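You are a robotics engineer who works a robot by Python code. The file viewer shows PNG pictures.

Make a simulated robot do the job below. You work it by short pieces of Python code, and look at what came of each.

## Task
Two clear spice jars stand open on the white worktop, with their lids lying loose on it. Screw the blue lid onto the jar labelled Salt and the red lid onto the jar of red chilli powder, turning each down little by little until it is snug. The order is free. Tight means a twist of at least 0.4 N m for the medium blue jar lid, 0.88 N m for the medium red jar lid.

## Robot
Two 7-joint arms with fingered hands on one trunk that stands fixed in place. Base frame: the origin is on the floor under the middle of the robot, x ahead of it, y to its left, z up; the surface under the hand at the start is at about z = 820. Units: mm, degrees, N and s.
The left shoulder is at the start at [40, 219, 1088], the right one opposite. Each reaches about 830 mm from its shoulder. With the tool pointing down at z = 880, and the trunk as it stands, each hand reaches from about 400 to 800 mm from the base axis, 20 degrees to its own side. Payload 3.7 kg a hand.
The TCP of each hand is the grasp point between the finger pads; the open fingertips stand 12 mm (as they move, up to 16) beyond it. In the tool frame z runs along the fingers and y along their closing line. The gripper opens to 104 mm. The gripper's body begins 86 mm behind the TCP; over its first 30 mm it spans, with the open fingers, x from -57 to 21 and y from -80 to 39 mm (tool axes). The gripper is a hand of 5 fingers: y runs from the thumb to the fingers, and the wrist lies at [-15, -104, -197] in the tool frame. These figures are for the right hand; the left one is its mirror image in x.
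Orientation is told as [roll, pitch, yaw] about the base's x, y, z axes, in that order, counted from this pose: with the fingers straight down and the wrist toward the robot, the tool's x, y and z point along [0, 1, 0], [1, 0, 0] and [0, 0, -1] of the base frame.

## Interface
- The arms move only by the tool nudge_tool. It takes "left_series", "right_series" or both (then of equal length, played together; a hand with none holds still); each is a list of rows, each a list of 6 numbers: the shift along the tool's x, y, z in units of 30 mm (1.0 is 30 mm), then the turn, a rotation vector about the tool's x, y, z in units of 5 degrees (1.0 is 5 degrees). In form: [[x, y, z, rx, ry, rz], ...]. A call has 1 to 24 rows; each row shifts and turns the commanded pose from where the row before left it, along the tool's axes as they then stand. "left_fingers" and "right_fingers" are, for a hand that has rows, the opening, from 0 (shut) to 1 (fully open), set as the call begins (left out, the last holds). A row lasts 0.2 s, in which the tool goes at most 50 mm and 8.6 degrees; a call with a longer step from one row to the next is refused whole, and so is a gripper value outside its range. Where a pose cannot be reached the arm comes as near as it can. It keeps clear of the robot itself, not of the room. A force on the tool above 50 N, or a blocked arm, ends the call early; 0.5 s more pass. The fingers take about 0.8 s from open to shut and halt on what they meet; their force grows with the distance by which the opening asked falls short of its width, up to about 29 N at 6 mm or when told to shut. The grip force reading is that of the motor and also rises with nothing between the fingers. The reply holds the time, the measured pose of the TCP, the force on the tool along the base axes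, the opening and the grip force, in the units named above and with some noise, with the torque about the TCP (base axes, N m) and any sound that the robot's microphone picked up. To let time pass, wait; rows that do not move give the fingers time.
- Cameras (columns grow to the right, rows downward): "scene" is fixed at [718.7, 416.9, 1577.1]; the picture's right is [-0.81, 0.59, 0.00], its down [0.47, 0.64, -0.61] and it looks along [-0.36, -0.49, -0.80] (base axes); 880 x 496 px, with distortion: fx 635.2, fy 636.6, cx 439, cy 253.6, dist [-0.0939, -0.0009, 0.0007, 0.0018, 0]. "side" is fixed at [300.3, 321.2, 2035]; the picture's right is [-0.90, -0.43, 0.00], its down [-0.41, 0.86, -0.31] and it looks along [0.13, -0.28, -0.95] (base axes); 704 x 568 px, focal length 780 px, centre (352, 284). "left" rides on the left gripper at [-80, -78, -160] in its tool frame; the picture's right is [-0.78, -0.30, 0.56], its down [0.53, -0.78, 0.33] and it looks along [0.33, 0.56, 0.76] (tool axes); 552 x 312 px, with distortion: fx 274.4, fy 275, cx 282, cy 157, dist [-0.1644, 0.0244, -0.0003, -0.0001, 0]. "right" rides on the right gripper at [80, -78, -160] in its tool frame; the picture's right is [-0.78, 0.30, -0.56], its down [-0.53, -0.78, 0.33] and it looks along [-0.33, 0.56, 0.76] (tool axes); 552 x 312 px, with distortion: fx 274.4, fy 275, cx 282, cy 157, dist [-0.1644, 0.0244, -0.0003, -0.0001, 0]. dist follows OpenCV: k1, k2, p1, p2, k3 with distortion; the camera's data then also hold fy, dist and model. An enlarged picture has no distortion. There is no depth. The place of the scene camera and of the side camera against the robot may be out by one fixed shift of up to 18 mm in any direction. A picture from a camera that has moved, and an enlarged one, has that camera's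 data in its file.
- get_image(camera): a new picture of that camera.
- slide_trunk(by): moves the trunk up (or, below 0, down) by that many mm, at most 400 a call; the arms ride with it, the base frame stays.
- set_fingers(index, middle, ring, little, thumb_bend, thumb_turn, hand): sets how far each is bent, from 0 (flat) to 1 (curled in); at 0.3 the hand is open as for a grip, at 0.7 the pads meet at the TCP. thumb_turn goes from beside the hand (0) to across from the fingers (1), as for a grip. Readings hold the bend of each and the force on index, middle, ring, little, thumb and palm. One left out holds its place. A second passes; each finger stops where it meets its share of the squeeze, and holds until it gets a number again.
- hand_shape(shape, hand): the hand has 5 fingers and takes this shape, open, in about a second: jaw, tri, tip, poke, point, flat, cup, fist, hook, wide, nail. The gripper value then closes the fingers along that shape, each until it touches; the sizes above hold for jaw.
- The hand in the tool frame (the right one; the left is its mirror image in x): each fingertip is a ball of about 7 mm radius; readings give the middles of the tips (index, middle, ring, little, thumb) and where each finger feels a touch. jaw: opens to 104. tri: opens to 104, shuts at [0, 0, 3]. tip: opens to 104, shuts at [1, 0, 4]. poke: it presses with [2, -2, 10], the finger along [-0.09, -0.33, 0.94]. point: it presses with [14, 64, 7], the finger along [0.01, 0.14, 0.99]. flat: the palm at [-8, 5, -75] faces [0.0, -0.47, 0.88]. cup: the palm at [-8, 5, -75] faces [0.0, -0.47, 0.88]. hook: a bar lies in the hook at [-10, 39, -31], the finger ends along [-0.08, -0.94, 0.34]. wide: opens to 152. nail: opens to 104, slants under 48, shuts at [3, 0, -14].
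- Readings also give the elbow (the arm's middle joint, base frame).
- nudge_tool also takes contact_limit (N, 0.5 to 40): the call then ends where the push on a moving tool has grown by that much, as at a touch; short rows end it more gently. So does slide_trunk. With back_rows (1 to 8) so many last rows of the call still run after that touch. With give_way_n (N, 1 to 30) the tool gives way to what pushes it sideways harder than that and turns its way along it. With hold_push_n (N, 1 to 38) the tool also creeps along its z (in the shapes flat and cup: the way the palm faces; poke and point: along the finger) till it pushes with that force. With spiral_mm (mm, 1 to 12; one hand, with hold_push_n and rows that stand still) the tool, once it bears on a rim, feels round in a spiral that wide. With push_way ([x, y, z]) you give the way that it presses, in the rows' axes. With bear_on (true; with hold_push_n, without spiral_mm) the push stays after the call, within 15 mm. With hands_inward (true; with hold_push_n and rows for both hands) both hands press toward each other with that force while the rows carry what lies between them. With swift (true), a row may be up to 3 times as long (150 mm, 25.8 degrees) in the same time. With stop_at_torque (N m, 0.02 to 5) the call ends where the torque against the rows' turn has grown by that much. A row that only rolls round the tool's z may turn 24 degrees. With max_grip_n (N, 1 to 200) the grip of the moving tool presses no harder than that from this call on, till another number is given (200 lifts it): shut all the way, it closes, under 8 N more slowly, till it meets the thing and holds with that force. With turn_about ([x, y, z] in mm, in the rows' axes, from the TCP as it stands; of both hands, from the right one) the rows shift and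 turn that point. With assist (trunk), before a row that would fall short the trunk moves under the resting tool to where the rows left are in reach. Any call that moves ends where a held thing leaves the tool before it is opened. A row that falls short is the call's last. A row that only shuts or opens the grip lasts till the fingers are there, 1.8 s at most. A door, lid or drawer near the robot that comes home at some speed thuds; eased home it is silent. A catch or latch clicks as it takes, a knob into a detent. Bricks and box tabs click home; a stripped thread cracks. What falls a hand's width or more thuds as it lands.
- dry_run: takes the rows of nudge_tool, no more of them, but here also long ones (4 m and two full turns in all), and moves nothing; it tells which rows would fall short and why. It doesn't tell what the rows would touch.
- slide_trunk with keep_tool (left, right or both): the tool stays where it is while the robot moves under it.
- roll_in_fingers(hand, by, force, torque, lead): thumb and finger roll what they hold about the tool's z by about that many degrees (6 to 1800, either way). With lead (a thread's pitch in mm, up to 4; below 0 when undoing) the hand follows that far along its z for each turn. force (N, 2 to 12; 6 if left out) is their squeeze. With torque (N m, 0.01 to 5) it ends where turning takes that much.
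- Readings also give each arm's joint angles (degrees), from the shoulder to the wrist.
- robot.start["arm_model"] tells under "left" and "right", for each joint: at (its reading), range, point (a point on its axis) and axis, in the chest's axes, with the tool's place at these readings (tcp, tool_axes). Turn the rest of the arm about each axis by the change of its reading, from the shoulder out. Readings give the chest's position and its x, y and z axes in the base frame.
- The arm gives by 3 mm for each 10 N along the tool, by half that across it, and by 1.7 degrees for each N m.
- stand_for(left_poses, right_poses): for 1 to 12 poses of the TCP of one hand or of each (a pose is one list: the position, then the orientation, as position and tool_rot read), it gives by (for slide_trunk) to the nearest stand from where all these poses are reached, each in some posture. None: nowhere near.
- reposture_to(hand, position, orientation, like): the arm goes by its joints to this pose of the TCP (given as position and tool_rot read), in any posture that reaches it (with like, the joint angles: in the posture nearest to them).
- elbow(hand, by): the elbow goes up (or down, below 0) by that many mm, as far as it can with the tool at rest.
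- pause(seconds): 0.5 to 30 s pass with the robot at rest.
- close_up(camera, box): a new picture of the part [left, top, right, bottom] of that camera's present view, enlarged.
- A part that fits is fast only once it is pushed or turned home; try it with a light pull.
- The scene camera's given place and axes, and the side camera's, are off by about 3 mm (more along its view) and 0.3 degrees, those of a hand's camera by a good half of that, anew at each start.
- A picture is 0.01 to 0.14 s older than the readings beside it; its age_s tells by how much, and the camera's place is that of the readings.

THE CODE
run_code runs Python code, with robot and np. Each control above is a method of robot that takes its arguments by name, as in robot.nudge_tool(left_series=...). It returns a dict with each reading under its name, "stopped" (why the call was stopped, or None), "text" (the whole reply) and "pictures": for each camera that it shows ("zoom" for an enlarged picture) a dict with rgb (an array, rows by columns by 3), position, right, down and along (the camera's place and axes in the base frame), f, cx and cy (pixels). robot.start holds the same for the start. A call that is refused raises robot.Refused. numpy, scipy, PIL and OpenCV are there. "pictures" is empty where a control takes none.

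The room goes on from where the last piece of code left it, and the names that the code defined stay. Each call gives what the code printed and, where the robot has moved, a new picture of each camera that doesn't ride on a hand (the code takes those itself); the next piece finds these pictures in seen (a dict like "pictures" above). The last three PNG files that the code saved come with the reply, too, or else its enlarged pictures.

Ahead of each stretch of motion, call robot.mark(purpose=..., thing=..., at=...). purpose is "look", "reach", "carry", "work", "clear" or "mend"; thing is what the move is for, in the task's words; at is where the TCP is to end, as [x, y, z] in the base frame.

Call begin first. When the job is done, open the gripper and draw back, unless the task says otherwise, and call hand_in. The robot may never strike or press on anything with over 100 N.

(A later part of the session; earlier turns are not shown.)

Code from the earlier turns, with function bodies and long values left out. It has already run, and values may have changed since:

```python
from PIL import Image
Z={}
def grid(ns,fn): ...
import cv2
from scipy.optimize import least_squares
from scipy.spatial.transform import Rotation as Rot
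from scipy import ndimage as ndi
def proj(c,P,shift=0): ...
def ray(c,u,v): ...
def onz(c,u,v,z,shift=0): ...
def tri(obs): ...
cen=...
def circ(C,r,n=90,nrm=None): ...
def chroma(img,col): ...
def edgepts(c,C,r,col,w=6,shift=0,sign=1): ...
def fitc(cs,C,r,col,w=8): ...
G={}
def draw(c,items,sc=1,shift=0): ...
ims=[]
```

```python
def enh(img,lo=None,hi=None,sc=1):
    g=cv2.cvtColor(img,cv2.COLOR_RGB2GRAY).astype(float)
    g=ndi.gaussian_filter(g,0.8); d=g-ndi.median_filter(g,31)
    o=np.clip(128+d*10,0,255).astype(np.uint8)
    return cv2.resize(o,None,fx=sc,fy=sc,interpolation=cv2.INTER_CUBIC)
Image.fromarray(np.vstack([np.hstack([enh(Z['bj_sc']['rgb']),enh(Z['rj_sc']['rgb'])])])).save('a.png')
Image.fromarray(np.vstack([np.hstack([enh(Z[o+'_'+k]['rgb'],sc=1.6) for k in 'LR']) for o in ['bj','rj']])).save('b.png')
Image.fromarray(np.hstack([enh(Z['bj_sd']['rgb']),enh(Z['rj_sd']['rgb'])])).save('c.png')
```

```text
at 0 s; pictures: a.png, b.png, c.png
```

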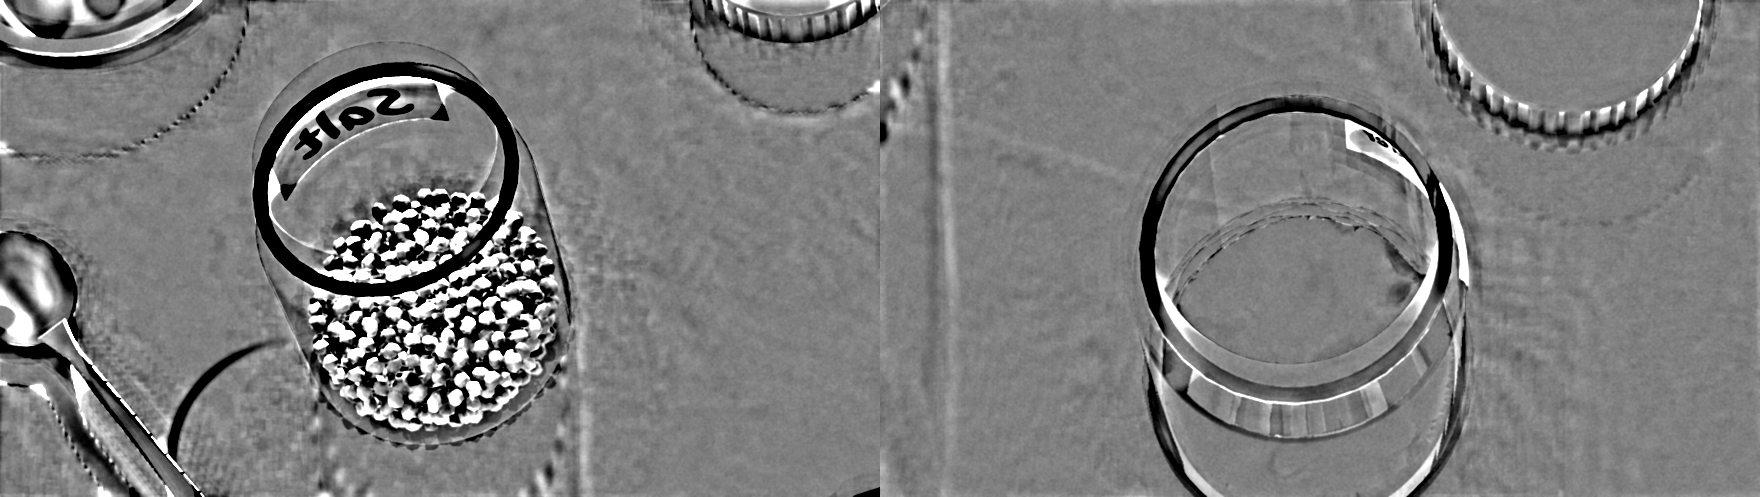

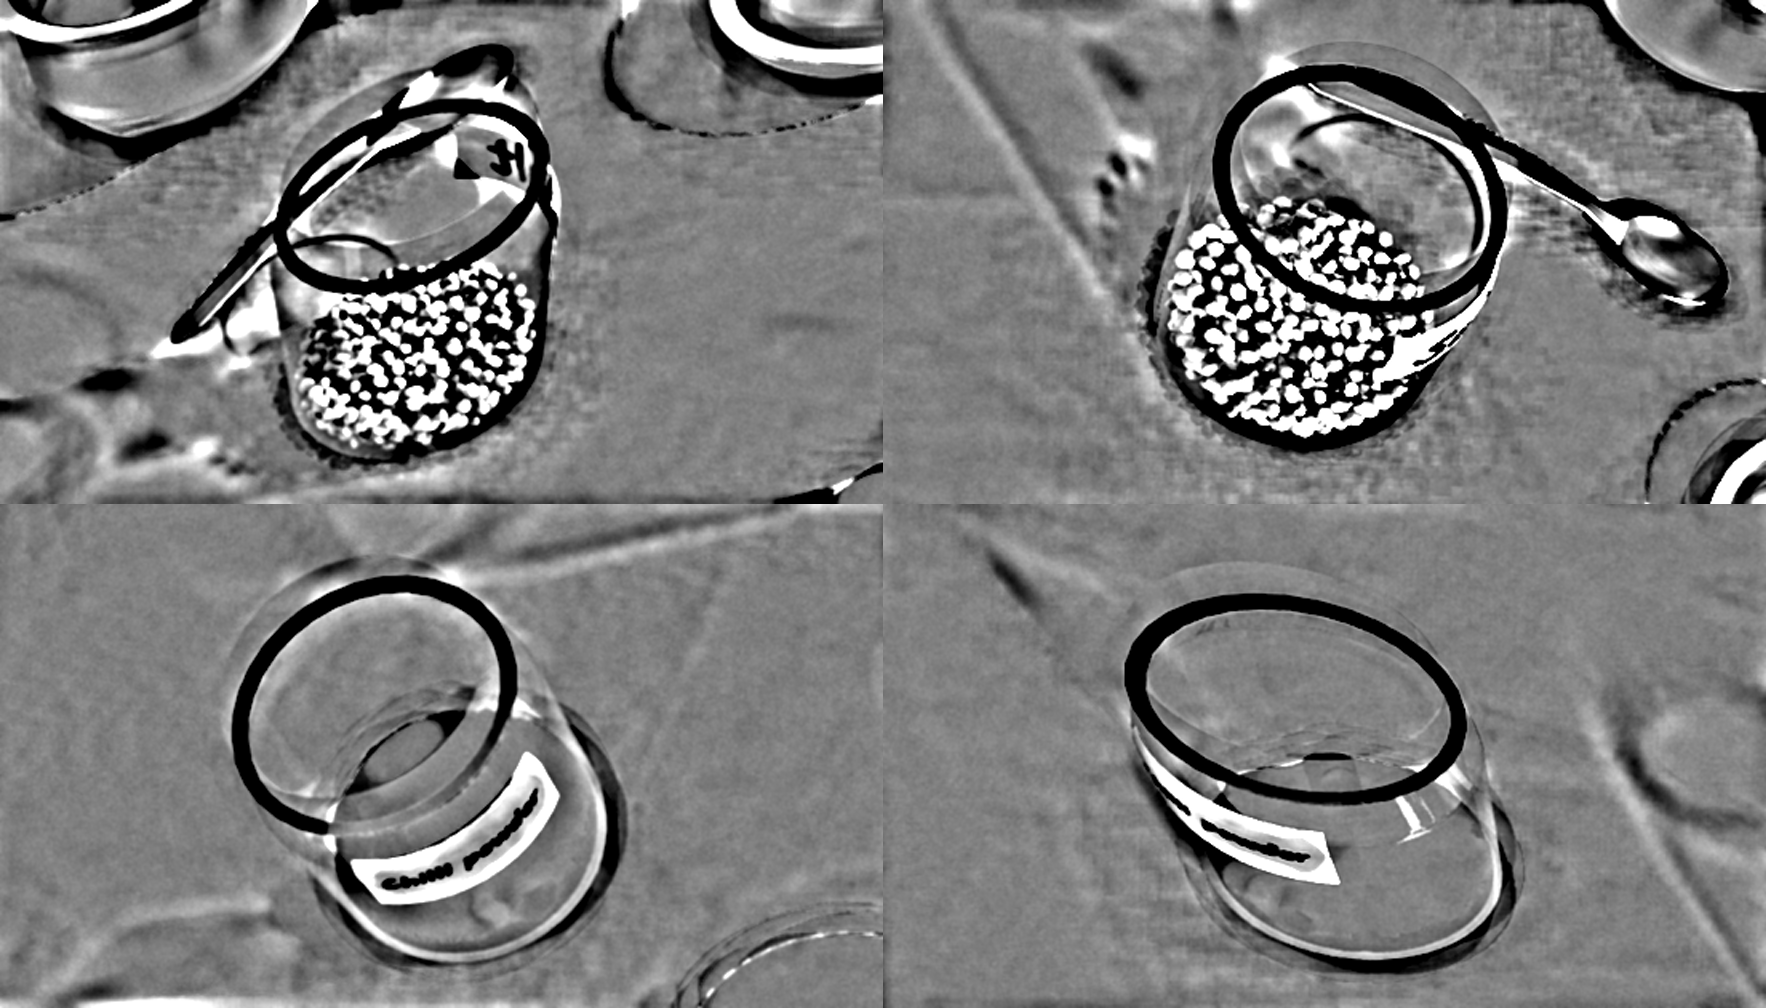

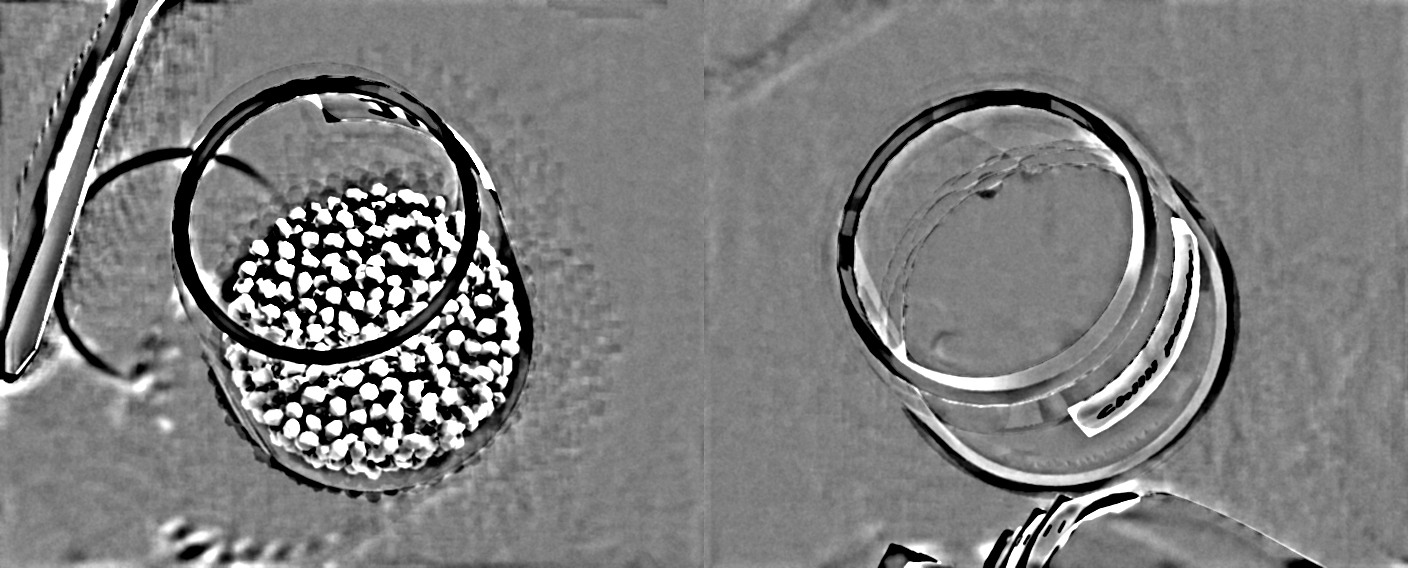

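```python
def fit_pts(obs,x0,fixxy=None):
    def res(x):
        c0=x[:2] if fixxy is None else np.array(fixxy)
        return np.concatenate([[np.linalg.norm(onz(c,u,v,x[2])[:2]-c0)-x[3] for u,v in e] for c,e in obs])
    o=least_squares(res,x0); return o.x,np.abs(o.fun).max()
k=1.6
bL=np.array([(283,180),(330,118),(400,80),(470,68),(530,95),(360,248),(440,226),(490,195)])/k
bR=(np.array([(1290,50),(1350,42),(1420,56),(1480,98),(1512,160),(1232,130),(1255,195),(1440,275)])-[883,0])/k
print('neck b',fit_pts([(Z['bj_L'],bL),(Z['bj_R'],bR)],[626,17,922,29],G['bj'][0][:2]))
rL=(np.array([(223,690),(255,615),(320,568),(385,556),(450,578),(290,793),(400,777),(470,710)])-[0,504])/k
rR=(np.array([(1133,610),(1190,570),(1250,562),(1340,575),(1415,620),(1170,710),(1250,750),(1420,738)])-[883,504])/k
print('neck r',fit_pts([(Z['rj_L'],rL),(Z['rj_R'],rR)],[585,188,922,29],G['rj'][0][:2]))
# table: spoon handle tip, and stain
print(tri([(Z['bj_L'],176/k,339/k),(Z['bj_R'],(1285-883)/k,72/k)]))
print('label corners',tri([(Z['rj_L'],527/k,(755-504)/k),(Z['rj_R'],(1324-883)/k,(833-504)/k)]),tri([(Z['rj_L'],558/k,(795-504)/k),(Z['rj_R'],(1339-883)/k,(883-504)/k)]))
ims=[]
for o in ['bj','rj']:
    C,r,_=G[o]
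    ims.append(np.hstack([draw(Z[o+'_'+k],[(circ(C+[0,0,13],29.5),(0,255,0)),(circ([C[0],C[1],824],35),(255,255,0)),(circ([C[0],C[1],C[2]-12],35.5),(0,255,255))],1.6) for k in 'LR']))
Image.fromarray(np.vstack(ims)).save('a.png')
# fixed cams: refit shift per camera
for cam in ['sc','sd']:
    def res(x):
        out=[]
        for o in cen:
            out+=list(proj(Z[o+'_'+cam],G[o][0],x)[0]-np.array(cen[o][cam]))
        return np.array(out)
    o=least_squares(res,[0,0,0]); print(cam,o.x,o.fun)
```

```text
neck b (array([ 626.  , 1131.95,  925.79,   29.72]), np.float64(1.8277577569041483))
neck r (array([ 585.  , -920.38,  924.27,   30.12]), np.float64(0.9593672747918092))
(array([693.44,  61.73, 832.04]), [np.float64(1.5), np.float64(1.5)])
label corners (array([558.85, 166.26, 896.42]), [np.float64(0.2), np.float64(0.2)]) (array([557.03, 164.94, 874.73]), [np.float64(0.5), np.float64(0.5)])
sc [-17.26 -16.06  -8.74] [ 2.07 -1.43  1.24  1.67 -1.43 -0.85 -1.36  0.44]
sd [ -1.05 -14.49  -8.27] [ 1.19 -0.12  0.2   1.31 -1.39 -1.56 -0.08  0.24]
at 0 s; pictures: a.png
```

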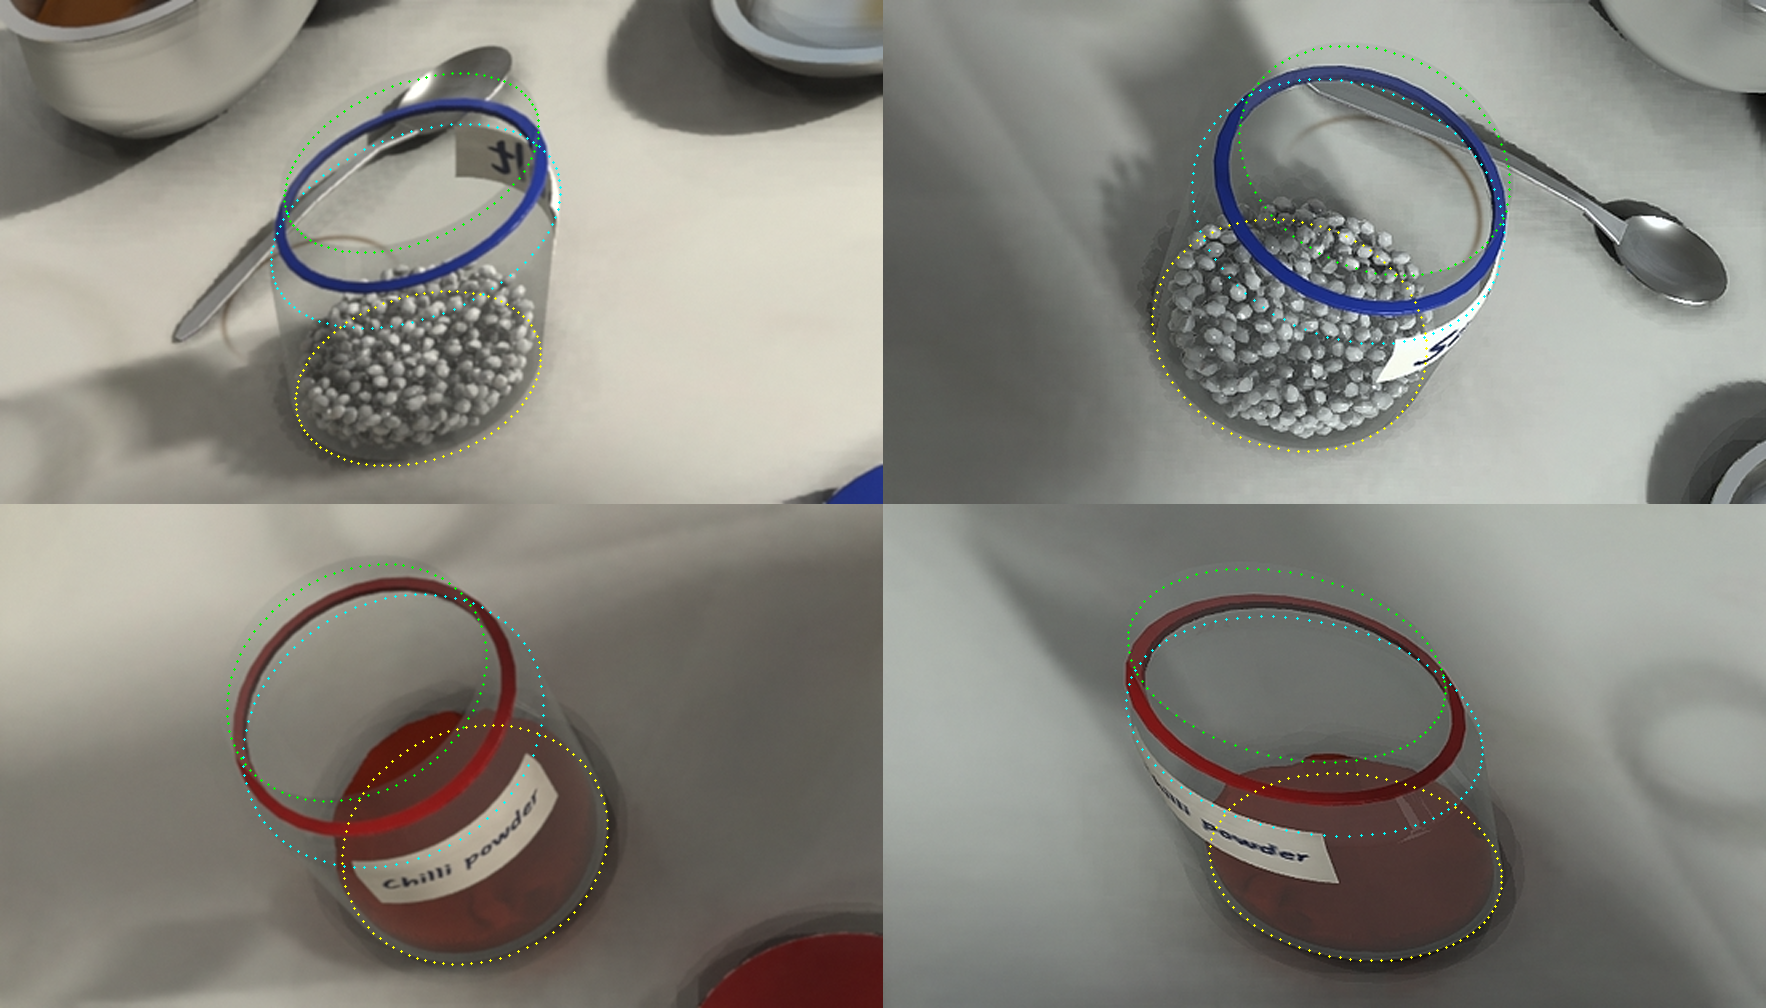

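```python
R0=np.array([[0,1,0],[1,0,0],[0,0,-1.]]).T
def Rof(rpy): return Rot.from_euler('xyz',rpy,degrees=True).as_matrix()@R0
def rpy(R): return Rot.from_matrix(R@R0.T).as_euler('xyz',degrees=True)
AM=robot.start['arm_model']
def fk(h,q,chest):
    m=AM[h]; Rm=np.eye(3); t=np.zeros(3); pts=[]
    for a,p,ax,qq in zip(m['at'],m['point'],m['axis'],q):
        p=np.array(p); ax=np.array(ax)/np.linalg.norm(ax)
        pts.append(Rm@p+t+chest)
        r=Rot.from_rotvec(ax*np.radians(qq-a)).as_matrix()
        t=t+Rm@(p-r@p); Rm=Rm@r
    return Rm@np.array(m['tcp'])+t+chest, Rm@np.array(m['tool_axes']).T, np.array(pts)
def ik(h,p,R,q0,chest,w=0.02):
    rg=np.array(AM[h]['range']); q0=np.clip(q0,rg[:,0]+1.1,rg[:,1]-1.1)
    def res(q):
        a,B,_=fk(h,q,chest)
        return np.r_[a-p,Rot.from_matrix(B@R.T).as_rotvec()*200,w*(q-q0)]
    o=least_squares(res,q0,bounds=(rg[:,0]+1,rg[:,1]-1),max_nfev=40)
    return o.x,np.linalg.norm(o.fun[:6])
ch0=np.array([4.,0.7,1086.9])
for dz in [0,70,140]:
    ch=ch0+[0,0,dz]
    for nm,P in [('blue',[626,17,932]),('red',[585,188,932])]:
        q1,e=ik('left',np.array(P),Rof([0,0,-20]),np.array(AM['left']['at']),ch)
        ok=[]
        for sg in (1,-1):
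            q=q1.copy(); last=None
            for y in range(-20,-20+sg*170,sg*10):
                q,e=ik('left',np.array(P),Rof([0,0,y]),q,ch)
                if e>1: break
                last=(y,q.round())
            ok.append(last)
        print(dz,nm,ok)
```

```text
0 blue [(60, array([  85.,  -14.,  -59.,   35.,   22., -110.,   93.])), (-90, array([ 87.,  -3., -45.,  19.,  82., -89., -71.]))]
0 red [(120, array([ 103.,   -0., -126.,   32.,  106., -114.,  142.])), (-120, array([  91.,    8.,  -50.,    9.,   85., -114., -112.]))]
70 blue [(70, array([  84.,  -22.,  -73.,   15.,   34., -100.,  103.])), (-90, array([ 81.,  -2., -48.,  20.,  82., -84., -74.]))]
70 red [(130, array([  91.,   -7., -129.,   11.,  107., -114.,  142.])), (-120, array([  84.,    9.,  -52.,   11.,   86., -108., -114.]))]
140 blue [(60, array([ 71., -17., -57.,  29.,  11., -97.,  98.])), (-80, array([ 70.,   3., -51.,  32.,  80., -73., -62.]))]
140 red [(120, array([  78.,   -1.,  -80.,   25.,   54., -114.,  142.])), (-110, array([  73.,   15.,  -51.,   25.,   89.,  -98., -103.]))]
at 0 s; pictures: none, as the robot has not moved
```

```python
SC=robot.start['pictures']['scene']; SD=robot.start['pictures']['side']
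shs=np.array([-17.26,-16.06,-8.74]); shd=np.array([-1.05,-14.49,-8.27])
def sh(c,s): d=dict(c); d['position']=c['position']+s; return d
SCc=sh(SC,shs); SDc=sh(SD,shd)
print('dish',tri([(SCc,237,299),(SDc,279,187)]), onz(SDc,305,187,840))
print('steel bowl',tri([(SCc,114,331),(SDc,204,127)]),onz(SDc,254,127,870))
print('brown bowl',tri([(SCc,134,425),(SDc,141,197)]),onz(SDc,181,197,880))
print('stove corner',onz(SCc,240,197,830),onz(SCc,235,168,880),onz(SCc,5,308,830))
print('mug',tri([(SCc,219,72),(SDc,466,18)]))
print('edge',onz(SCc,390,255,822),onz(SCc,590,494,822),onz(SCc,220,55,822))
print('spoon',onz(SDc,219,217,828),onz(SDc,196,283,828))
def Rhold(psi,al):
    p,a=np.radians([psi,al]); h=np.array([np.cos(p),np.sin(p),0]); up=np.array([0,0,1.])
    z=h*np.cos(a)-up*np.sin(a); x=up*np.cos(a)+h*np.sin(a); return np.c_[x,np.cross(z,x),z]
from scipy.spatial.transform import Slerp
def interp(pa,Ra,pb,Rb,n):
    s=Slerp([0,1],Rot.from_matrix([Ra,Rb])); return [(pa+(pb-pa)*t,s(t).as_matrix()) for t in np.linspace(0,1,n+1)[1:]]
st=robot.start
for psi in (45,55,65):
    q=np.array(AM['right']['at']); 
    for p,Rm in interp(np.array(st['right_position']),Rof(st['right_tool_rot']),np.array([626,17,875.]),Rhold(psi,15),12):
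        q,e=ik('right',p,Rm,q,ch0)
    print(psi,q.round(),e,fk('right',q,ch0)[2][[3,5,6]].round())
    for p,Rm in interp(np.array([626,17,875.]),Rhold(psi,15),np.array([585,188,875.]),Rhold(psi,15),6):
        q,e=ik('right',p,Rm,q,ch0)
    print(' red',q.round(),e,fk('right',q,ch0)[2][[3,5,6]].round())
```

```text
dish (array([ 649.17, -147.11,  842.08]), [np.float64(1.2), np.float64(1.2)]) [ 611.46 -167.48  840.  ]
steel bowl (array([ 808.33, -184.83,  859.89]), [np.float64(1.5), np.float64(1.5)]) [ 729.75 -217.5   870.  ]
brown bowl (array([823.9 , -18.26, 896.57]), [np.float64(0.6), np.float64(0.6)]) [773.01 -50.19 880.  ]
stove corner [ 561.24 -329.81  830.  ] [ 551.36 -340.69  880.  ] [ 936.66 -342.25  830.  ]
mug (array([ 485.44, -535.03,  914.28]), [np.float64(0.7), np.float64(0.7)])
edge [428.29 -98.56 822.  ] [432.1  328.28 822.  ] [ 430.51 -717.25  822.  ]
spoon [719.46 -61.72 828.  ] [697.81  56.16 828.  ]
45 [ 106.   -3. -146.   93. -163.   68.   44.] 15.98055804027939 [[ 350. -193. 1160.]
 [ 413.  -29.  925.]
 [ 466.  -26.  911.]]
 red [  97.  -22. -137.   75. -155.   72.   34.] 0.0028406594501170267 [[ 330.  -88. 1110.]
 [ 374.  124.  911.]
 [ 427.  131.  900.]]
55 [  18.  -22.    1.   92. -163.   36. -136.] 17.662868395750273 [[ 154. -100.  815.]
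 [ 436. -100.  897.]
 [ 486.  -81.  888.]]
 red [  20.  -22.  -19.   76. -163.   18. -126.] 63.83815096368848 [[159. -94. 820.]
 [424.  23. 865.]
 [471.  52. 862.]]
65 [  26.    2.  -22.   91. -163.   36. -103.] 0.017397799161080574 [[ 196. -224.  810.]
 [ 449. -115.  912.]
 [ 497.  -91.  900.]]
 red [  22.  -22.  -19.   78. -163.   26. -126.] 35.596193143197056 [[170. -94. 825.]
 [432.  22. 887.]
 [477.  53. 880.]]
at 0 s; pictures: none, as the robot has not moved
```

```python
rng=np.random.default_rng(0)
def margin(h,q):
    rg=np.array(AM[h]['range']); return np.minimum(q-rg[:,0],rg[:,1]-q).min()
def sols(h,p,Rm,chest,n=30):
    rg=np.array(AM[h]['range']); out=[]
    for i in range(n):
        q,e=ik(h,np.array(p,float),Rm,rg[:,0]+(rg[:,1]-rg[:,0])*(0.1+0.8*rng.random(7)),chest,w=0.005)
        if e<1: out.append((margin(h,q),q))
    out.sort(key=lambda a:-a[0]); return out
for nm,P,psis in [('blue',[626,17,875],(55,70)),('red',[585,188,875],(55,70))]:
    for psi in psis:
        S=sols('right',P,Rhold(psi,15),ch0,24); print(nm,psi,len(S))
        for m,q in S[:6]: print('   ',round(m),q.round(),fk('right',q,ch0)[2][3].round())
```

```text
blue 55 10
    28 [ 27.   5. -32.  94.  -9. -40. 108.] [ 200. -236.  812.]
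    28 [ 27.   5. -32.  94.  -9. -40. 107.] [ 199. -236.  812.]
    10 [ 19. -13. -12.  94.  -1. -38.  74.] [ 163. -144.  803.]
    9 [ 57.  26. -78.  94. -15. -49. 163.] [ 290. -340.  930.]
    8 [ 19. -15. -11.  94.  -0. -38.  71.] [ 161. -135.  805.]
    6 [ 19. -17.  -9.  94.   1. -38.  67.] [ 158. -126.  807.]
blue 70 19
    48 [ 44.  25. -56.  89.   9. -25. 121.] [ 256. -338.  885.]
    45 [ 40.  22. -49.  89.  15. -27. 109.] [ 246. -324.  867.]
    39 [ 34.  16. -38.  89.  22. -29.  92.] [ 229. -295.  842.]
    34 [ 51.  28. -66.  89.   1. -25. 138.] [ 271. -353.  912.]
    31 [ 29.   8. -26.  89.  28. -34.  74.] [ 211. -254.  821.]
    29 [ 53.  29. -69.  89.  -2. -25. 143.] [ 275. -356.  921.]
red 55 18
    20 [ 48.  -3. -71.  79. -26. -58. 152.] [ 281. -183.  881.]
    18 [ 44.  -5. -66.  79. -28. -56. 148.] [ 268. -176.  869.]
    15 [ 38.  -8. -57.  79. 148.  52. -41.] [ 241. -157.  848.]
    14 [ 42.  -6. -62.  79. 150.  54. -36.] [ 257. -169.  859.]
    10 [ 32. -13. -49.  79. -35. -47. 131.] [ 215. -136.  834.]
    6 [ 27. -17. -42.  79. 142.  44. -57.] [ 193. -115.  828.]
red 70 16
    23 [ 42.  -0. -58.  80. -12. -37. 128.] [ 263. -201.  860.]
    20 [  91.   -3. -127.   80.   -8.  -49. -151.] [ 358. -189. 1083.]
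    18 [ 36.  -5. -49.  80. -11. -35. 115.] [ 239. -179.  842.]
    18 [ 36.  -5. -48.  80. -10. -35. 114.] [ 236. -176.  840.]
    15 [  88.   -0. -122.   80.  -10.  -48. -157.] [ 358. -201. 1065.]
    11 [ 29. -12. -37.  80.  -7. -34.  97.] [ 207. -142.  827.]
at 0 s; pictures: none, as the robot has not moved
```

```python
for dz in [0,70]:
    ch=ch0+[0,0,dz]
    for nm,P in [('blue',[626,17,932]),('red',[585,188,932])]:
        q1,e=ik('right',np.array(P),Rof([0,0,30]),np.array(AM['right']['at']),ch)
        ok=[]
        for sg in (1,-1):
            q=q1.copy(); last=None
            for y in range(30,30+sg*170,sg*10):
                q,e=ik('right',np.array(P),Rof([0,0,y]),q,ch)
                if e>1: break
                last=(y,q.round())
            ok.append(last)
        print(dz,nm,ok)
def rows_for(p0,R0_,path):
    rows=[];p=np.array(p0,float);Rm=R0_
    for p1,R1 in path:
        rows.append([*(Rm.T@(np.array(p1)-p)/30),*(np.degrees(Rot.from_matrix(Rm.T@R1).as_rotvec())/5)]); p=np.array(p1,float);Rm=R1
    return [[float(a) for a in r] for r in rows]
pr,Rr=np.array(st['right_position']),Rof(st['right_tool_rot'])
pl,Rl=np.array(st['left_position']),Rof(st['left_tool_rot'])
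for psi,al in [(55,15),(70,15),(70,25),(85,20)]:
    path=interp(pr,Rr,np.array([560,-110,930.]),Rhold(psi,al),12)+interp(np.array([560,-110,930.]),Rhold(psi,al),np.array([626,17,875.]),Rhold(psi,al),4)
    r=robot.dry_run(right_series=rows_for(pr,Rr,path)); print(psi,al,r['text'])
print(r.keys())
```

```text
0 blue [(40, array([  84.,   12.,  -70.,   64., -110.,   68., -170.])), (-50, array([  90.,  -14.,  -78.,   36., -137.,  102.,  -87.]))]
0 red [(40, array([  88.,  -14.,  -74.,   46., -115.,   65., -160.])), (10, array([  90.,  -20.,  -80.,   44., -127.,   75., -125.]))]
70 blue [(40, array([  80.,   13.,  -78.,   64., -110.,   58., -169.])), (-50, array([  82.,  -14.,  -78.,   37., -142.,   98.,  -84.]))]
70 red [(40, array([  81.,  -13.,  -78.,   46., -118.,   59., -159.])), (10, array([  83.,  -19.,  -83.,   44., -132.,   70., -122.]))]
55 15 right hand would fall short: row 13, 14, 15, 16 (row 13: the arm would meet the robot's body; short by 17.0 mm and 0.0 degrees; another posture of the arm reaches the last pose; with assist the robot looks for a place from which the rows are in reach)
right fingertips at the last pose, as now bent (base frame): [[675.0, -13.0, 882.0], [674.0, -16.0, 865.0], [669.0, -23.0, 850.0], [655.0, -40.0, 840.0], [578.0, 52.0, 876.0]]
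70 15 every row is in reach
right fingertips at the last pose, as now bent (base frame): [[681.0, 1.0, 882.0], [680.0, -2.0, 865.0], [678.0, -10.0, 850.0], [668.0, -30.0, 840.0], [570.0, 39.0, 876.0]]
70 25 every row is in reach
right fingertips at the last pose, as now bent (base frame): [[681.0, 2.0, 881.0], [680.0, -4.0, 865.0], [676.0, -14.0, 851.0], [666.0, -36.0, 846.0], [570.0, 39.0, 876.0]]
85 20 every row is in reach
right fingertips at the last pose, as now bent (base frame): [[683.0, 17.0, 881.0], [684.0, 12.0, 865.0], [683.0, 3.0, 850.0], [679.0, -20.0, 843.0], [566.0, 24.0, 876.0]]
dict_keys(['stopped', 'text', 'every row is in reach', 'right fingertips at the last pose, as now bent (base frame)', 'pictures'])
at 0 s; pictures: scene, side
```

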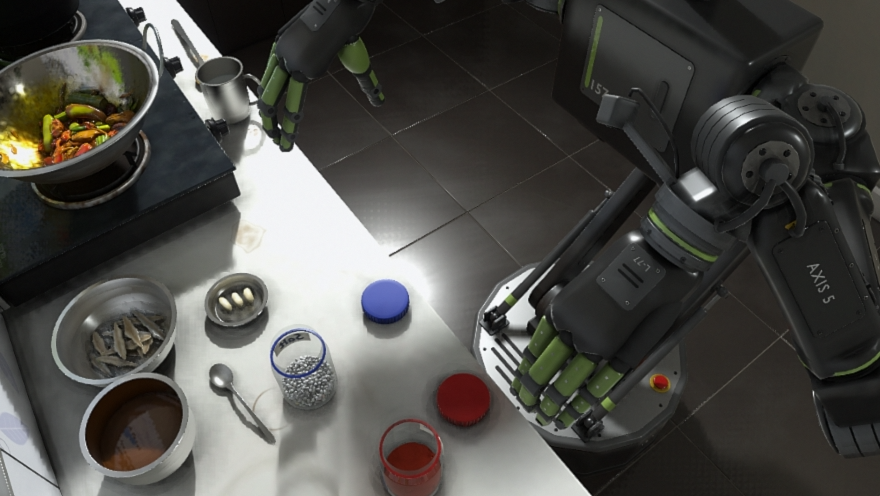

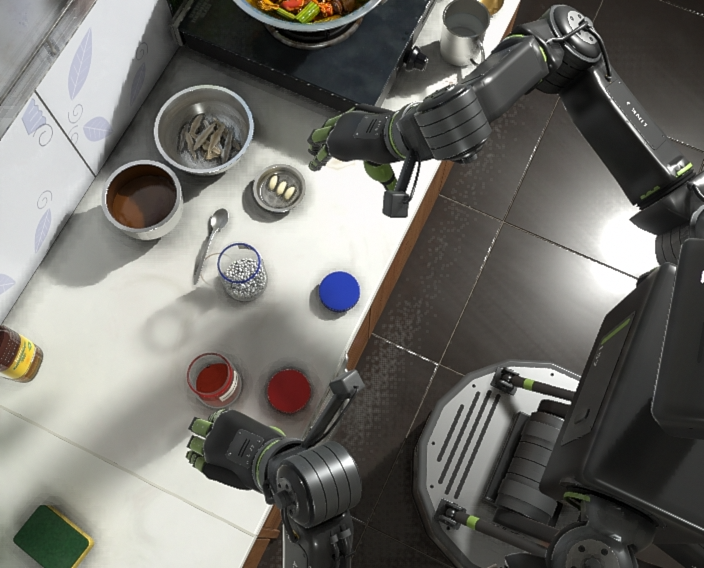

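```python
def ikm(h,p,Rm,q0,chest):
    rg=np.array(AM[h]['range'])
    def res(q):
        a,B,_=fk(h,q,chest); m=np.minimum(q-rg[:,0],rg[:,1]-q)
        return np.r_[a-p,Rot.from_matrix(B@Rm.T).as_rotvec()*200,0.3*np.exp(-m/12)]
    o=least_squares(res,np.clip(q0,rg[:,0]+1.1,rg[:,1]-1.1),bounds=(rg[:,0]+1,rg[:,1]-1),max_nfev=80)
    return o.x,np.linalg.norm(o.fun[:6])
for dz in (0,-60):
  for nm,P in [('red',[585,188,875.])]:
    for psi in (65,75,85,95):
        for al in (15,25,35):
            q,e=ikm('right',np.array(P),Rhold(psi,al),np.array([45,0,-55,80,-150,35,-80.]),ch0+[0,0,dz])
            print(dz,nm,psi,al,q.round(),round(e,1),round(margin('right',q)),fk('right',q,ch0+[0,0,dz])[2][3].round())
```

```text
0 red 65 15 [  22.  -22.  -19.   78. -163.   26. -126.] 35.6 1 [170. -94. 825.]
0 red 65 25 [ 109.  -19. -146.   82. -163.   46.   39.] 1.5 1 [ 328. -106. 1168.]
0 red 65 35 [  89.   -2. -111.   80. -158.   54.  -17.] 0.0 6 [ 358. -191. 1076.]
0 red 75 15 [  24.  -22.  -19.   78. -163.   34. -126.] 7.0 1 [180. -94. 830.]
0 red 75 25 [  63.    6.  -76.   79. -163.   40.  -55.] 17.6 1 [ 327. -235.  948.]
0 red 75 35 [  86.    3. -106.   80. -159.   43.  -28.] 0.0 5 [ 358. -219. 1060.]
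0 red 85 15 [  38.   -4.  -41.   75. -149.   28. -108.] 0.0 15 [ 249. -186.  848.]
0 red 85 25 [  47.    1.  -53.   77. -155.   36.  -93.] 0.0 9 [ 283. -209.  881.]
0 red 85 35 [  63.    6.  -73.   77. -151.   41.  -76.] 0.0 13 [ 329. -231.  951.]
0 red 95 15 [  59.    8.  -72.   67. -112.   11. -111.] 0.0 31 [ 316. -244.  928.]
0 red 95 25 [  61.    7.  -71.   70. -126.   23. -102.] 0.0 30 [ 322. -241.  940.]
0 red 95 35 [  65.    6.  -73.   71. -130.   33.  -99.] 0.0 29 [ 333. -235.  962.]
-60 red 65 15 [  27.  -22.  -19.   83. -163.   36. -122.] 44.8 1 [191. -94. 776.]
-60 red 65 25 [ 107.   -6. -127.   86. -160.   49.   15.] 0.0 4 [ 345. -170. 1108.]
-60 red 65 35 [  96.   -0. -107.   83. -149.   56.  -21.] 0.0 15 [ 358. -198. 1055.]
-60 red 75 15 [  29.  -22.  -19.   83. -163.   42. -122.] 14.9 1 [202. -94. 783.]
-60 red 75 25 [  82.    8.  -95.   85. -163.   43.  -29.] 4.1 1 [ 356. -243.  985.]
-60 red 75 35 [  79.    6.  -86.   83. -153.   52.  -50.] 0.0 11 [ 354. -230.  970.]
-60 red 85 15 [  44.   -2.  -44.   81. -152.   35.  -97.] 0.0 12 [ 274. -197.  812.]
-60 red 85 25 [  59.    5.  -61.   81. -152.   40.  -80.] 0.0 12 [ 318. -231.  871.]
-60 red 85 35 [  65.    4.  -65.   80. -147.   49.  -83.] 0.0 17 [ 334. -224.  902.]
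-60 red 95 15 [  62.    9.  -67.   73. -121.   19. -100.] 0.0 32 [ 324. -249.  884.]
-60 red 95 25 [  65.    8.  -68.   75. -126.   30.  -98.] 0.0 31 [ 333. -245.  903.]
-60 red 95 35 [  69.    6.  -67.   74. -128.   41. -100.] 0.0 29 [ 341. -234.  920.]
at 0 s; pictures: none, as the robot has not moved
```

```python
from scipy.interpolate import CubicSpline, PchipInterpolator
S=dict(robot.start)
def pose(h): return np.array(S[h+'_position'],float),Rof(S[h+'_tool_rot'])
def show(r,hs=('left','right')):
    global S
    S.update({k:v for k,v in r.items() if k!='pictures'})
    print('t',r.get('time'),'stopped:',r['stopped'])
    for h in hs:
        print(h,*[f"{k}={r.get(h+'_'+k)}" for k in ['position','tool_rot','force','wrist_torque','opening','finger_force','finger forces','joint angles']])
    known=('time','left_','right_','trunk travel','chest ')
    for ln in r['text'].split('\n'):
        if ln.strip() and not ln.startswith(known): print('  >>',ln)
def bez(P,t):
    P=[np.array(p,float) for p in P]
    while len(P)>1: P=[a+(b-a)*t for a,b in zip(P[:-1],P[1:])]
    return P[0]
def ease(n,a=0.6):
    t=np.linspace(0,1,n+1)[1:]; return (1-a)*t+a*(3*t*t-2*t**3)
def curve(ctrl,Ra,Rb,n,r0=0,r1=1,a=0.6):
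    s=Slerp([0,1],Rot.from_matrix([Ra,Rb]))
    return [(bez(ctrl,t),s(np.clip((t-r0)/(r1-r0),0,1)).as_matrix()) for t in ease(n,a)]
def rows(h,path): return rows_for(*pose(h),path)
def chk(rw):
    a=np.array(rw); return (np.linalg.norm(a[:,:3],axis=1).max()*30).round(1),(np.linalg.norm(a[:,3:],axis=1).max()*5).round(1)
BJ=np.array([626.,17.3]);RJ=np.array([584.5,188.]);BL=np.array([481.,-29.]);RL=np.array([481.3,149.])
def P3(xy,z): return np.array([xy[0],xy[1],z],float)
Y=lambda y:Rof([0,0,y])
Hb=Rhold(75,15); Hr=Rhold(85,15)
Lp=[(P3(BL,900),Y(10)),(P3(BL,838),Y(10)),(P3(BL,930),Y(20)),(P3(BJ,965),Y(45)),(P3(BJ,930),Y(45))]+[(P3(BJ,928),Y(y)) for y in (20,-10,-40,-60,-70,-80)]
Rp=[(np.array([590,-150,960.]),Hb)]*3+[(P3(BJ,875)-60*Hb[:,2],Hb)]+[(P3(BJ,875),Hb)]*7
Lp+=[(P3(BJ,980),Y(-70)),(P3(RL,900),Y(-30)),(P3(RL,838),Y(-30)),(P3(RL,1000)+[0,60,0],Y(0)),(P3(RL,1000)+[0,130,0],Y(0)),(P3(RJ,965),Y(80)),(P3(RJ,930),Y(90))]+[(P3(RJ,928),Y(y)) for y in (45,0,-45,-90,-100)]
Rp+=[(P3(BJ,875),Hb)]*3+[(P3(BJ,990),Hr),(P3(RJ,970),Hr)]+[(P3(RJ,875),Hr)]*7
try:
    print(robot.dry_run(left_series=rows('left',Lp),right_series=rows('right',Rp))['text'])
except robot.Refused as e: print(e)
```

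```text
every row is in reach
left fingertips at the last pose, as now bent (base frame): [[568.0, 131.0, 926.0], [585.0, 127.0, 925.0], [602.0, 123.0, 929.0], [617.0, 123.0, 948.0], [595.0, 245.0, 927.0]]
right fingertips at the last pose, as now bent (base frame): [[641.0, 187.0, 882.0], [642.0, 184.0, 865.0], [641.0, 176.0, 850.0], [637.0, 154.0, 840.0], [525.0, 195.0, 876.0]]
at 0 s; pictures: scene, side
```

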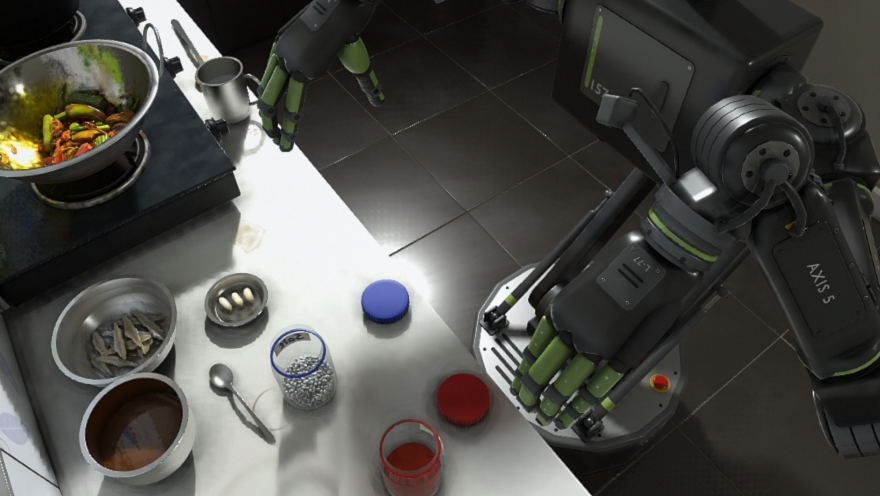

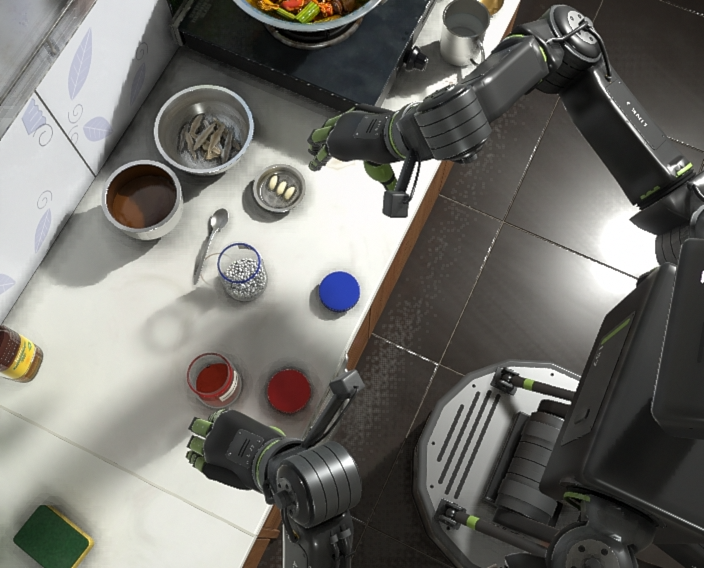

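```python
pl,Rl=pose('left'); pr,Rr=pose('right')
Lp=curve([pl,[468,120,1060],P3(BL,990),P3(BL,878)],Rl,Y(10),16)
W=np.array([592,-140,955.])
Rp=curve([pr,[530,-190,1060],W],Rr,Hb,14,a=0.4); Rp+=[Rp[-1]]*2
KL=np.array([[-80,-78,-160],[15,-104,-197],[15,-137,-241],[0,-60,0],[0,60,0],[10,0,-90],[-6,60,-40]]);KR=KL*[-1,1,1]
def mind(Lp,Rp): return [int(np.linalg.norm((a+KL@A.T)[:,None]-(b+KR@B.T)[None],axis=2).min()) for (a,A),(b,B) in zip(Lp,Rp)]
print(mind(Lp,Rp)); lr,rr=rows('left',Lp),rows('right',Rp); print(chk(lr),chk(rr))
d=robot.dry_run(left_series=lr,right_series=rr); print(d['text'].split('\n')[0])
if min(mind(Lp,Rp))>110 and 'every row is in reach' in d['text']:
    robot.mark(purpose='reach',thing='blue lid',at=[481,-29,838])
    r=robot.hand_shape(shape='tri',hand='left'); show(r); print(r['left_fingertips'],r['left_bend'])
    r=robot.nudge_tool(left_series=rows('left',Lp),right_series=rows('right',Rp)); show(r)
    L=robot.get_image(camera='left')['pictures']['left']; R=robot.get_image(camera='right')['pictures']['right']
    Image.fromarray(np.vstack([L['rgb'],R['rgb']])).resize((1104,1248),Image.LANCZOS).save('a.png')
```

```text
[210, 212, 212, 210, 205, 199, 191, 182, 173, 165, 143, 125, 111, 102, 103, 106]
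(np.float64(32.5), np.float64(0.8)) (np.float64(16.9), np.float64(6.5))
every row is in reach
at 0 s; pictures: scene, side
```

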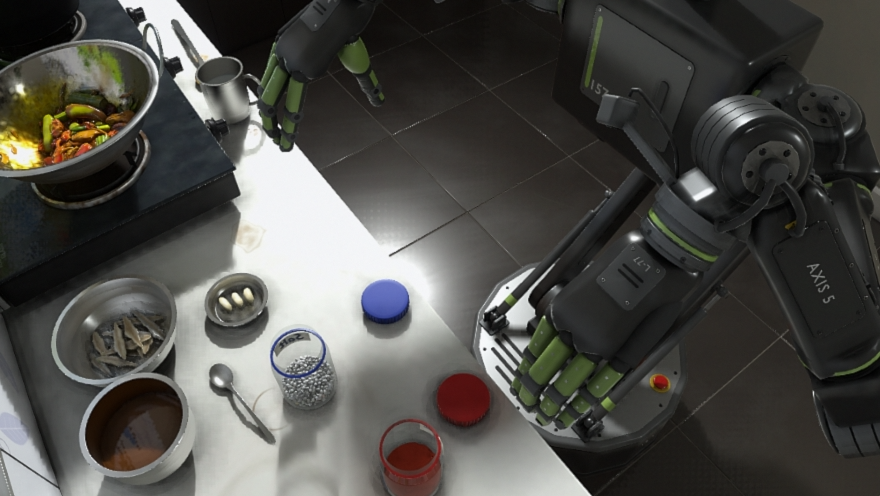

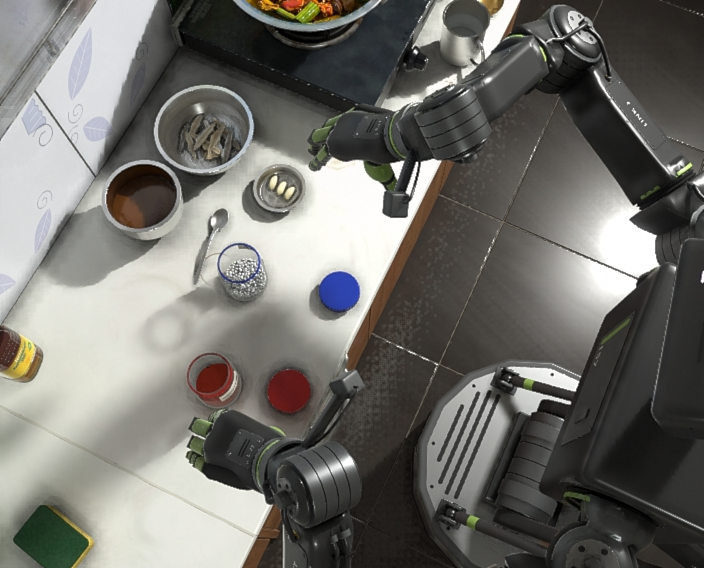

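```python
W=np.array([595,-158,955.])
Rp=curve([pr,[530,-190,1060],W],Rr,Hb,14,a=0.4); Rp+=[Rp[-1]]*2
print(mind(Lp,Rp)); lr,rr=rows('left',Lp),rows('right',Rp)
d=robot.dry_run(left_series=lr,right_series=rr); print(d['text'].split('\n')[0])
def hc(fn='a.png'):
    global L,R
    L=robot.get_image(camera='left')['pictures']['left']; R=robot.get_image(camera='right')['pictures']['right']
    Image.fromarray(np.vstack([L['rgb'],R['rgb']])).resize((1104,1248),Image.LANCZOS).save(fn)
if 'every row is in reach' in d['text']:
    robot.mark(purpose='reach',thing='blue lid',at=[481,-29,838])
    r=robot.hand_shape(shape='tri',hand='left'); show(r); print(r['left_fingertips'],r['left_bend'])
    r=robot.nudge_tool(left_series=rows('left',Lp),right_series=rows('right',Rp)); show(r)
    hc()
```

```text
[210, 212, 213, 211, 207, 202, 195, 188, 181, 175, 155, 139, 127, 120, 121, 123]
every row is in reach
t 0.9 stopped: None
left position=[451.6, 260.4, 1076.8] tool_rot=[-0.1, 0.1, 0.0] force=[-0.3, 0.2, -0.4] wrist_torque=[0.0, 0.01, 0.01] opening=102.3 finger_force=0.0 finger forces=[0.1, 0.0, 0.0, 0.0, 0.0, 0.1] joint angles=[78.1, 49.0, -33.1, 114.7, 67.4, -115.2, 45.1]
right position=[485.4, -100.1, 1108.6] tool_rot=[0.0, 0.1, -0.1] force=[0.2, -0.6, -0.6] wrist_torque=[0.01, 0.01, 0.0] opening=103.5 finger_force=0.0 finger forces=[0.0, 0.0, 0.0, 0.0, 0.0, 0.1] joint angles=[102.4, 29.5, -62.8, 101.6, -108.8, 107.6, -115.9]
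[[-8.3, 58.2, 2.6], [9.2, 59.1, 4.4], [25.4, -8.9, -49.9], [36.0, -9.5, -55.2], [-0.3, -59.2, 1.6]] [0.31, 0.3, 0.92, 0.92, 0.3, 0.97]
t 5.2 stopped: None
left position=[480.4, -28.5, 877.4] tool_rot=[0.4, 0.0, 9.8] force=[0.1, 1.0, 0.7] wrist_torque=[-0.02, 0.02, -0.04] opening=102.3 finger_force=0.1 finger forces=[0.1, 0.0, 0.0, 0.0, 0.1, 0.0] joint angles=[87.5, 11.3, -89.4, 101.7, 50.9, -96.8, 97.6]
right position=[593.3, -157.7, 956.5] tool_rot=[75.2, -0.1, -14.9] force=[0.2, 0.6, -0.3] wrist_torque=[0.0, -0.03, -0.04] opening=103.7 finger_force=0.1 finger forces=[0.0, 0.1, 0.1, 0.0, 0.0, 0.0] joint angles=[46.4, 54.4, -48.0, 99.8, -105.9, 19.6, -106.3]
  >> left joints allow a turn about the tool's z of: [190.0, -110.0]
  >> right joints allow a turn about the tool's z of: [150.0, 0.0]
at 5 s; pictures: scene, side, a.png
```

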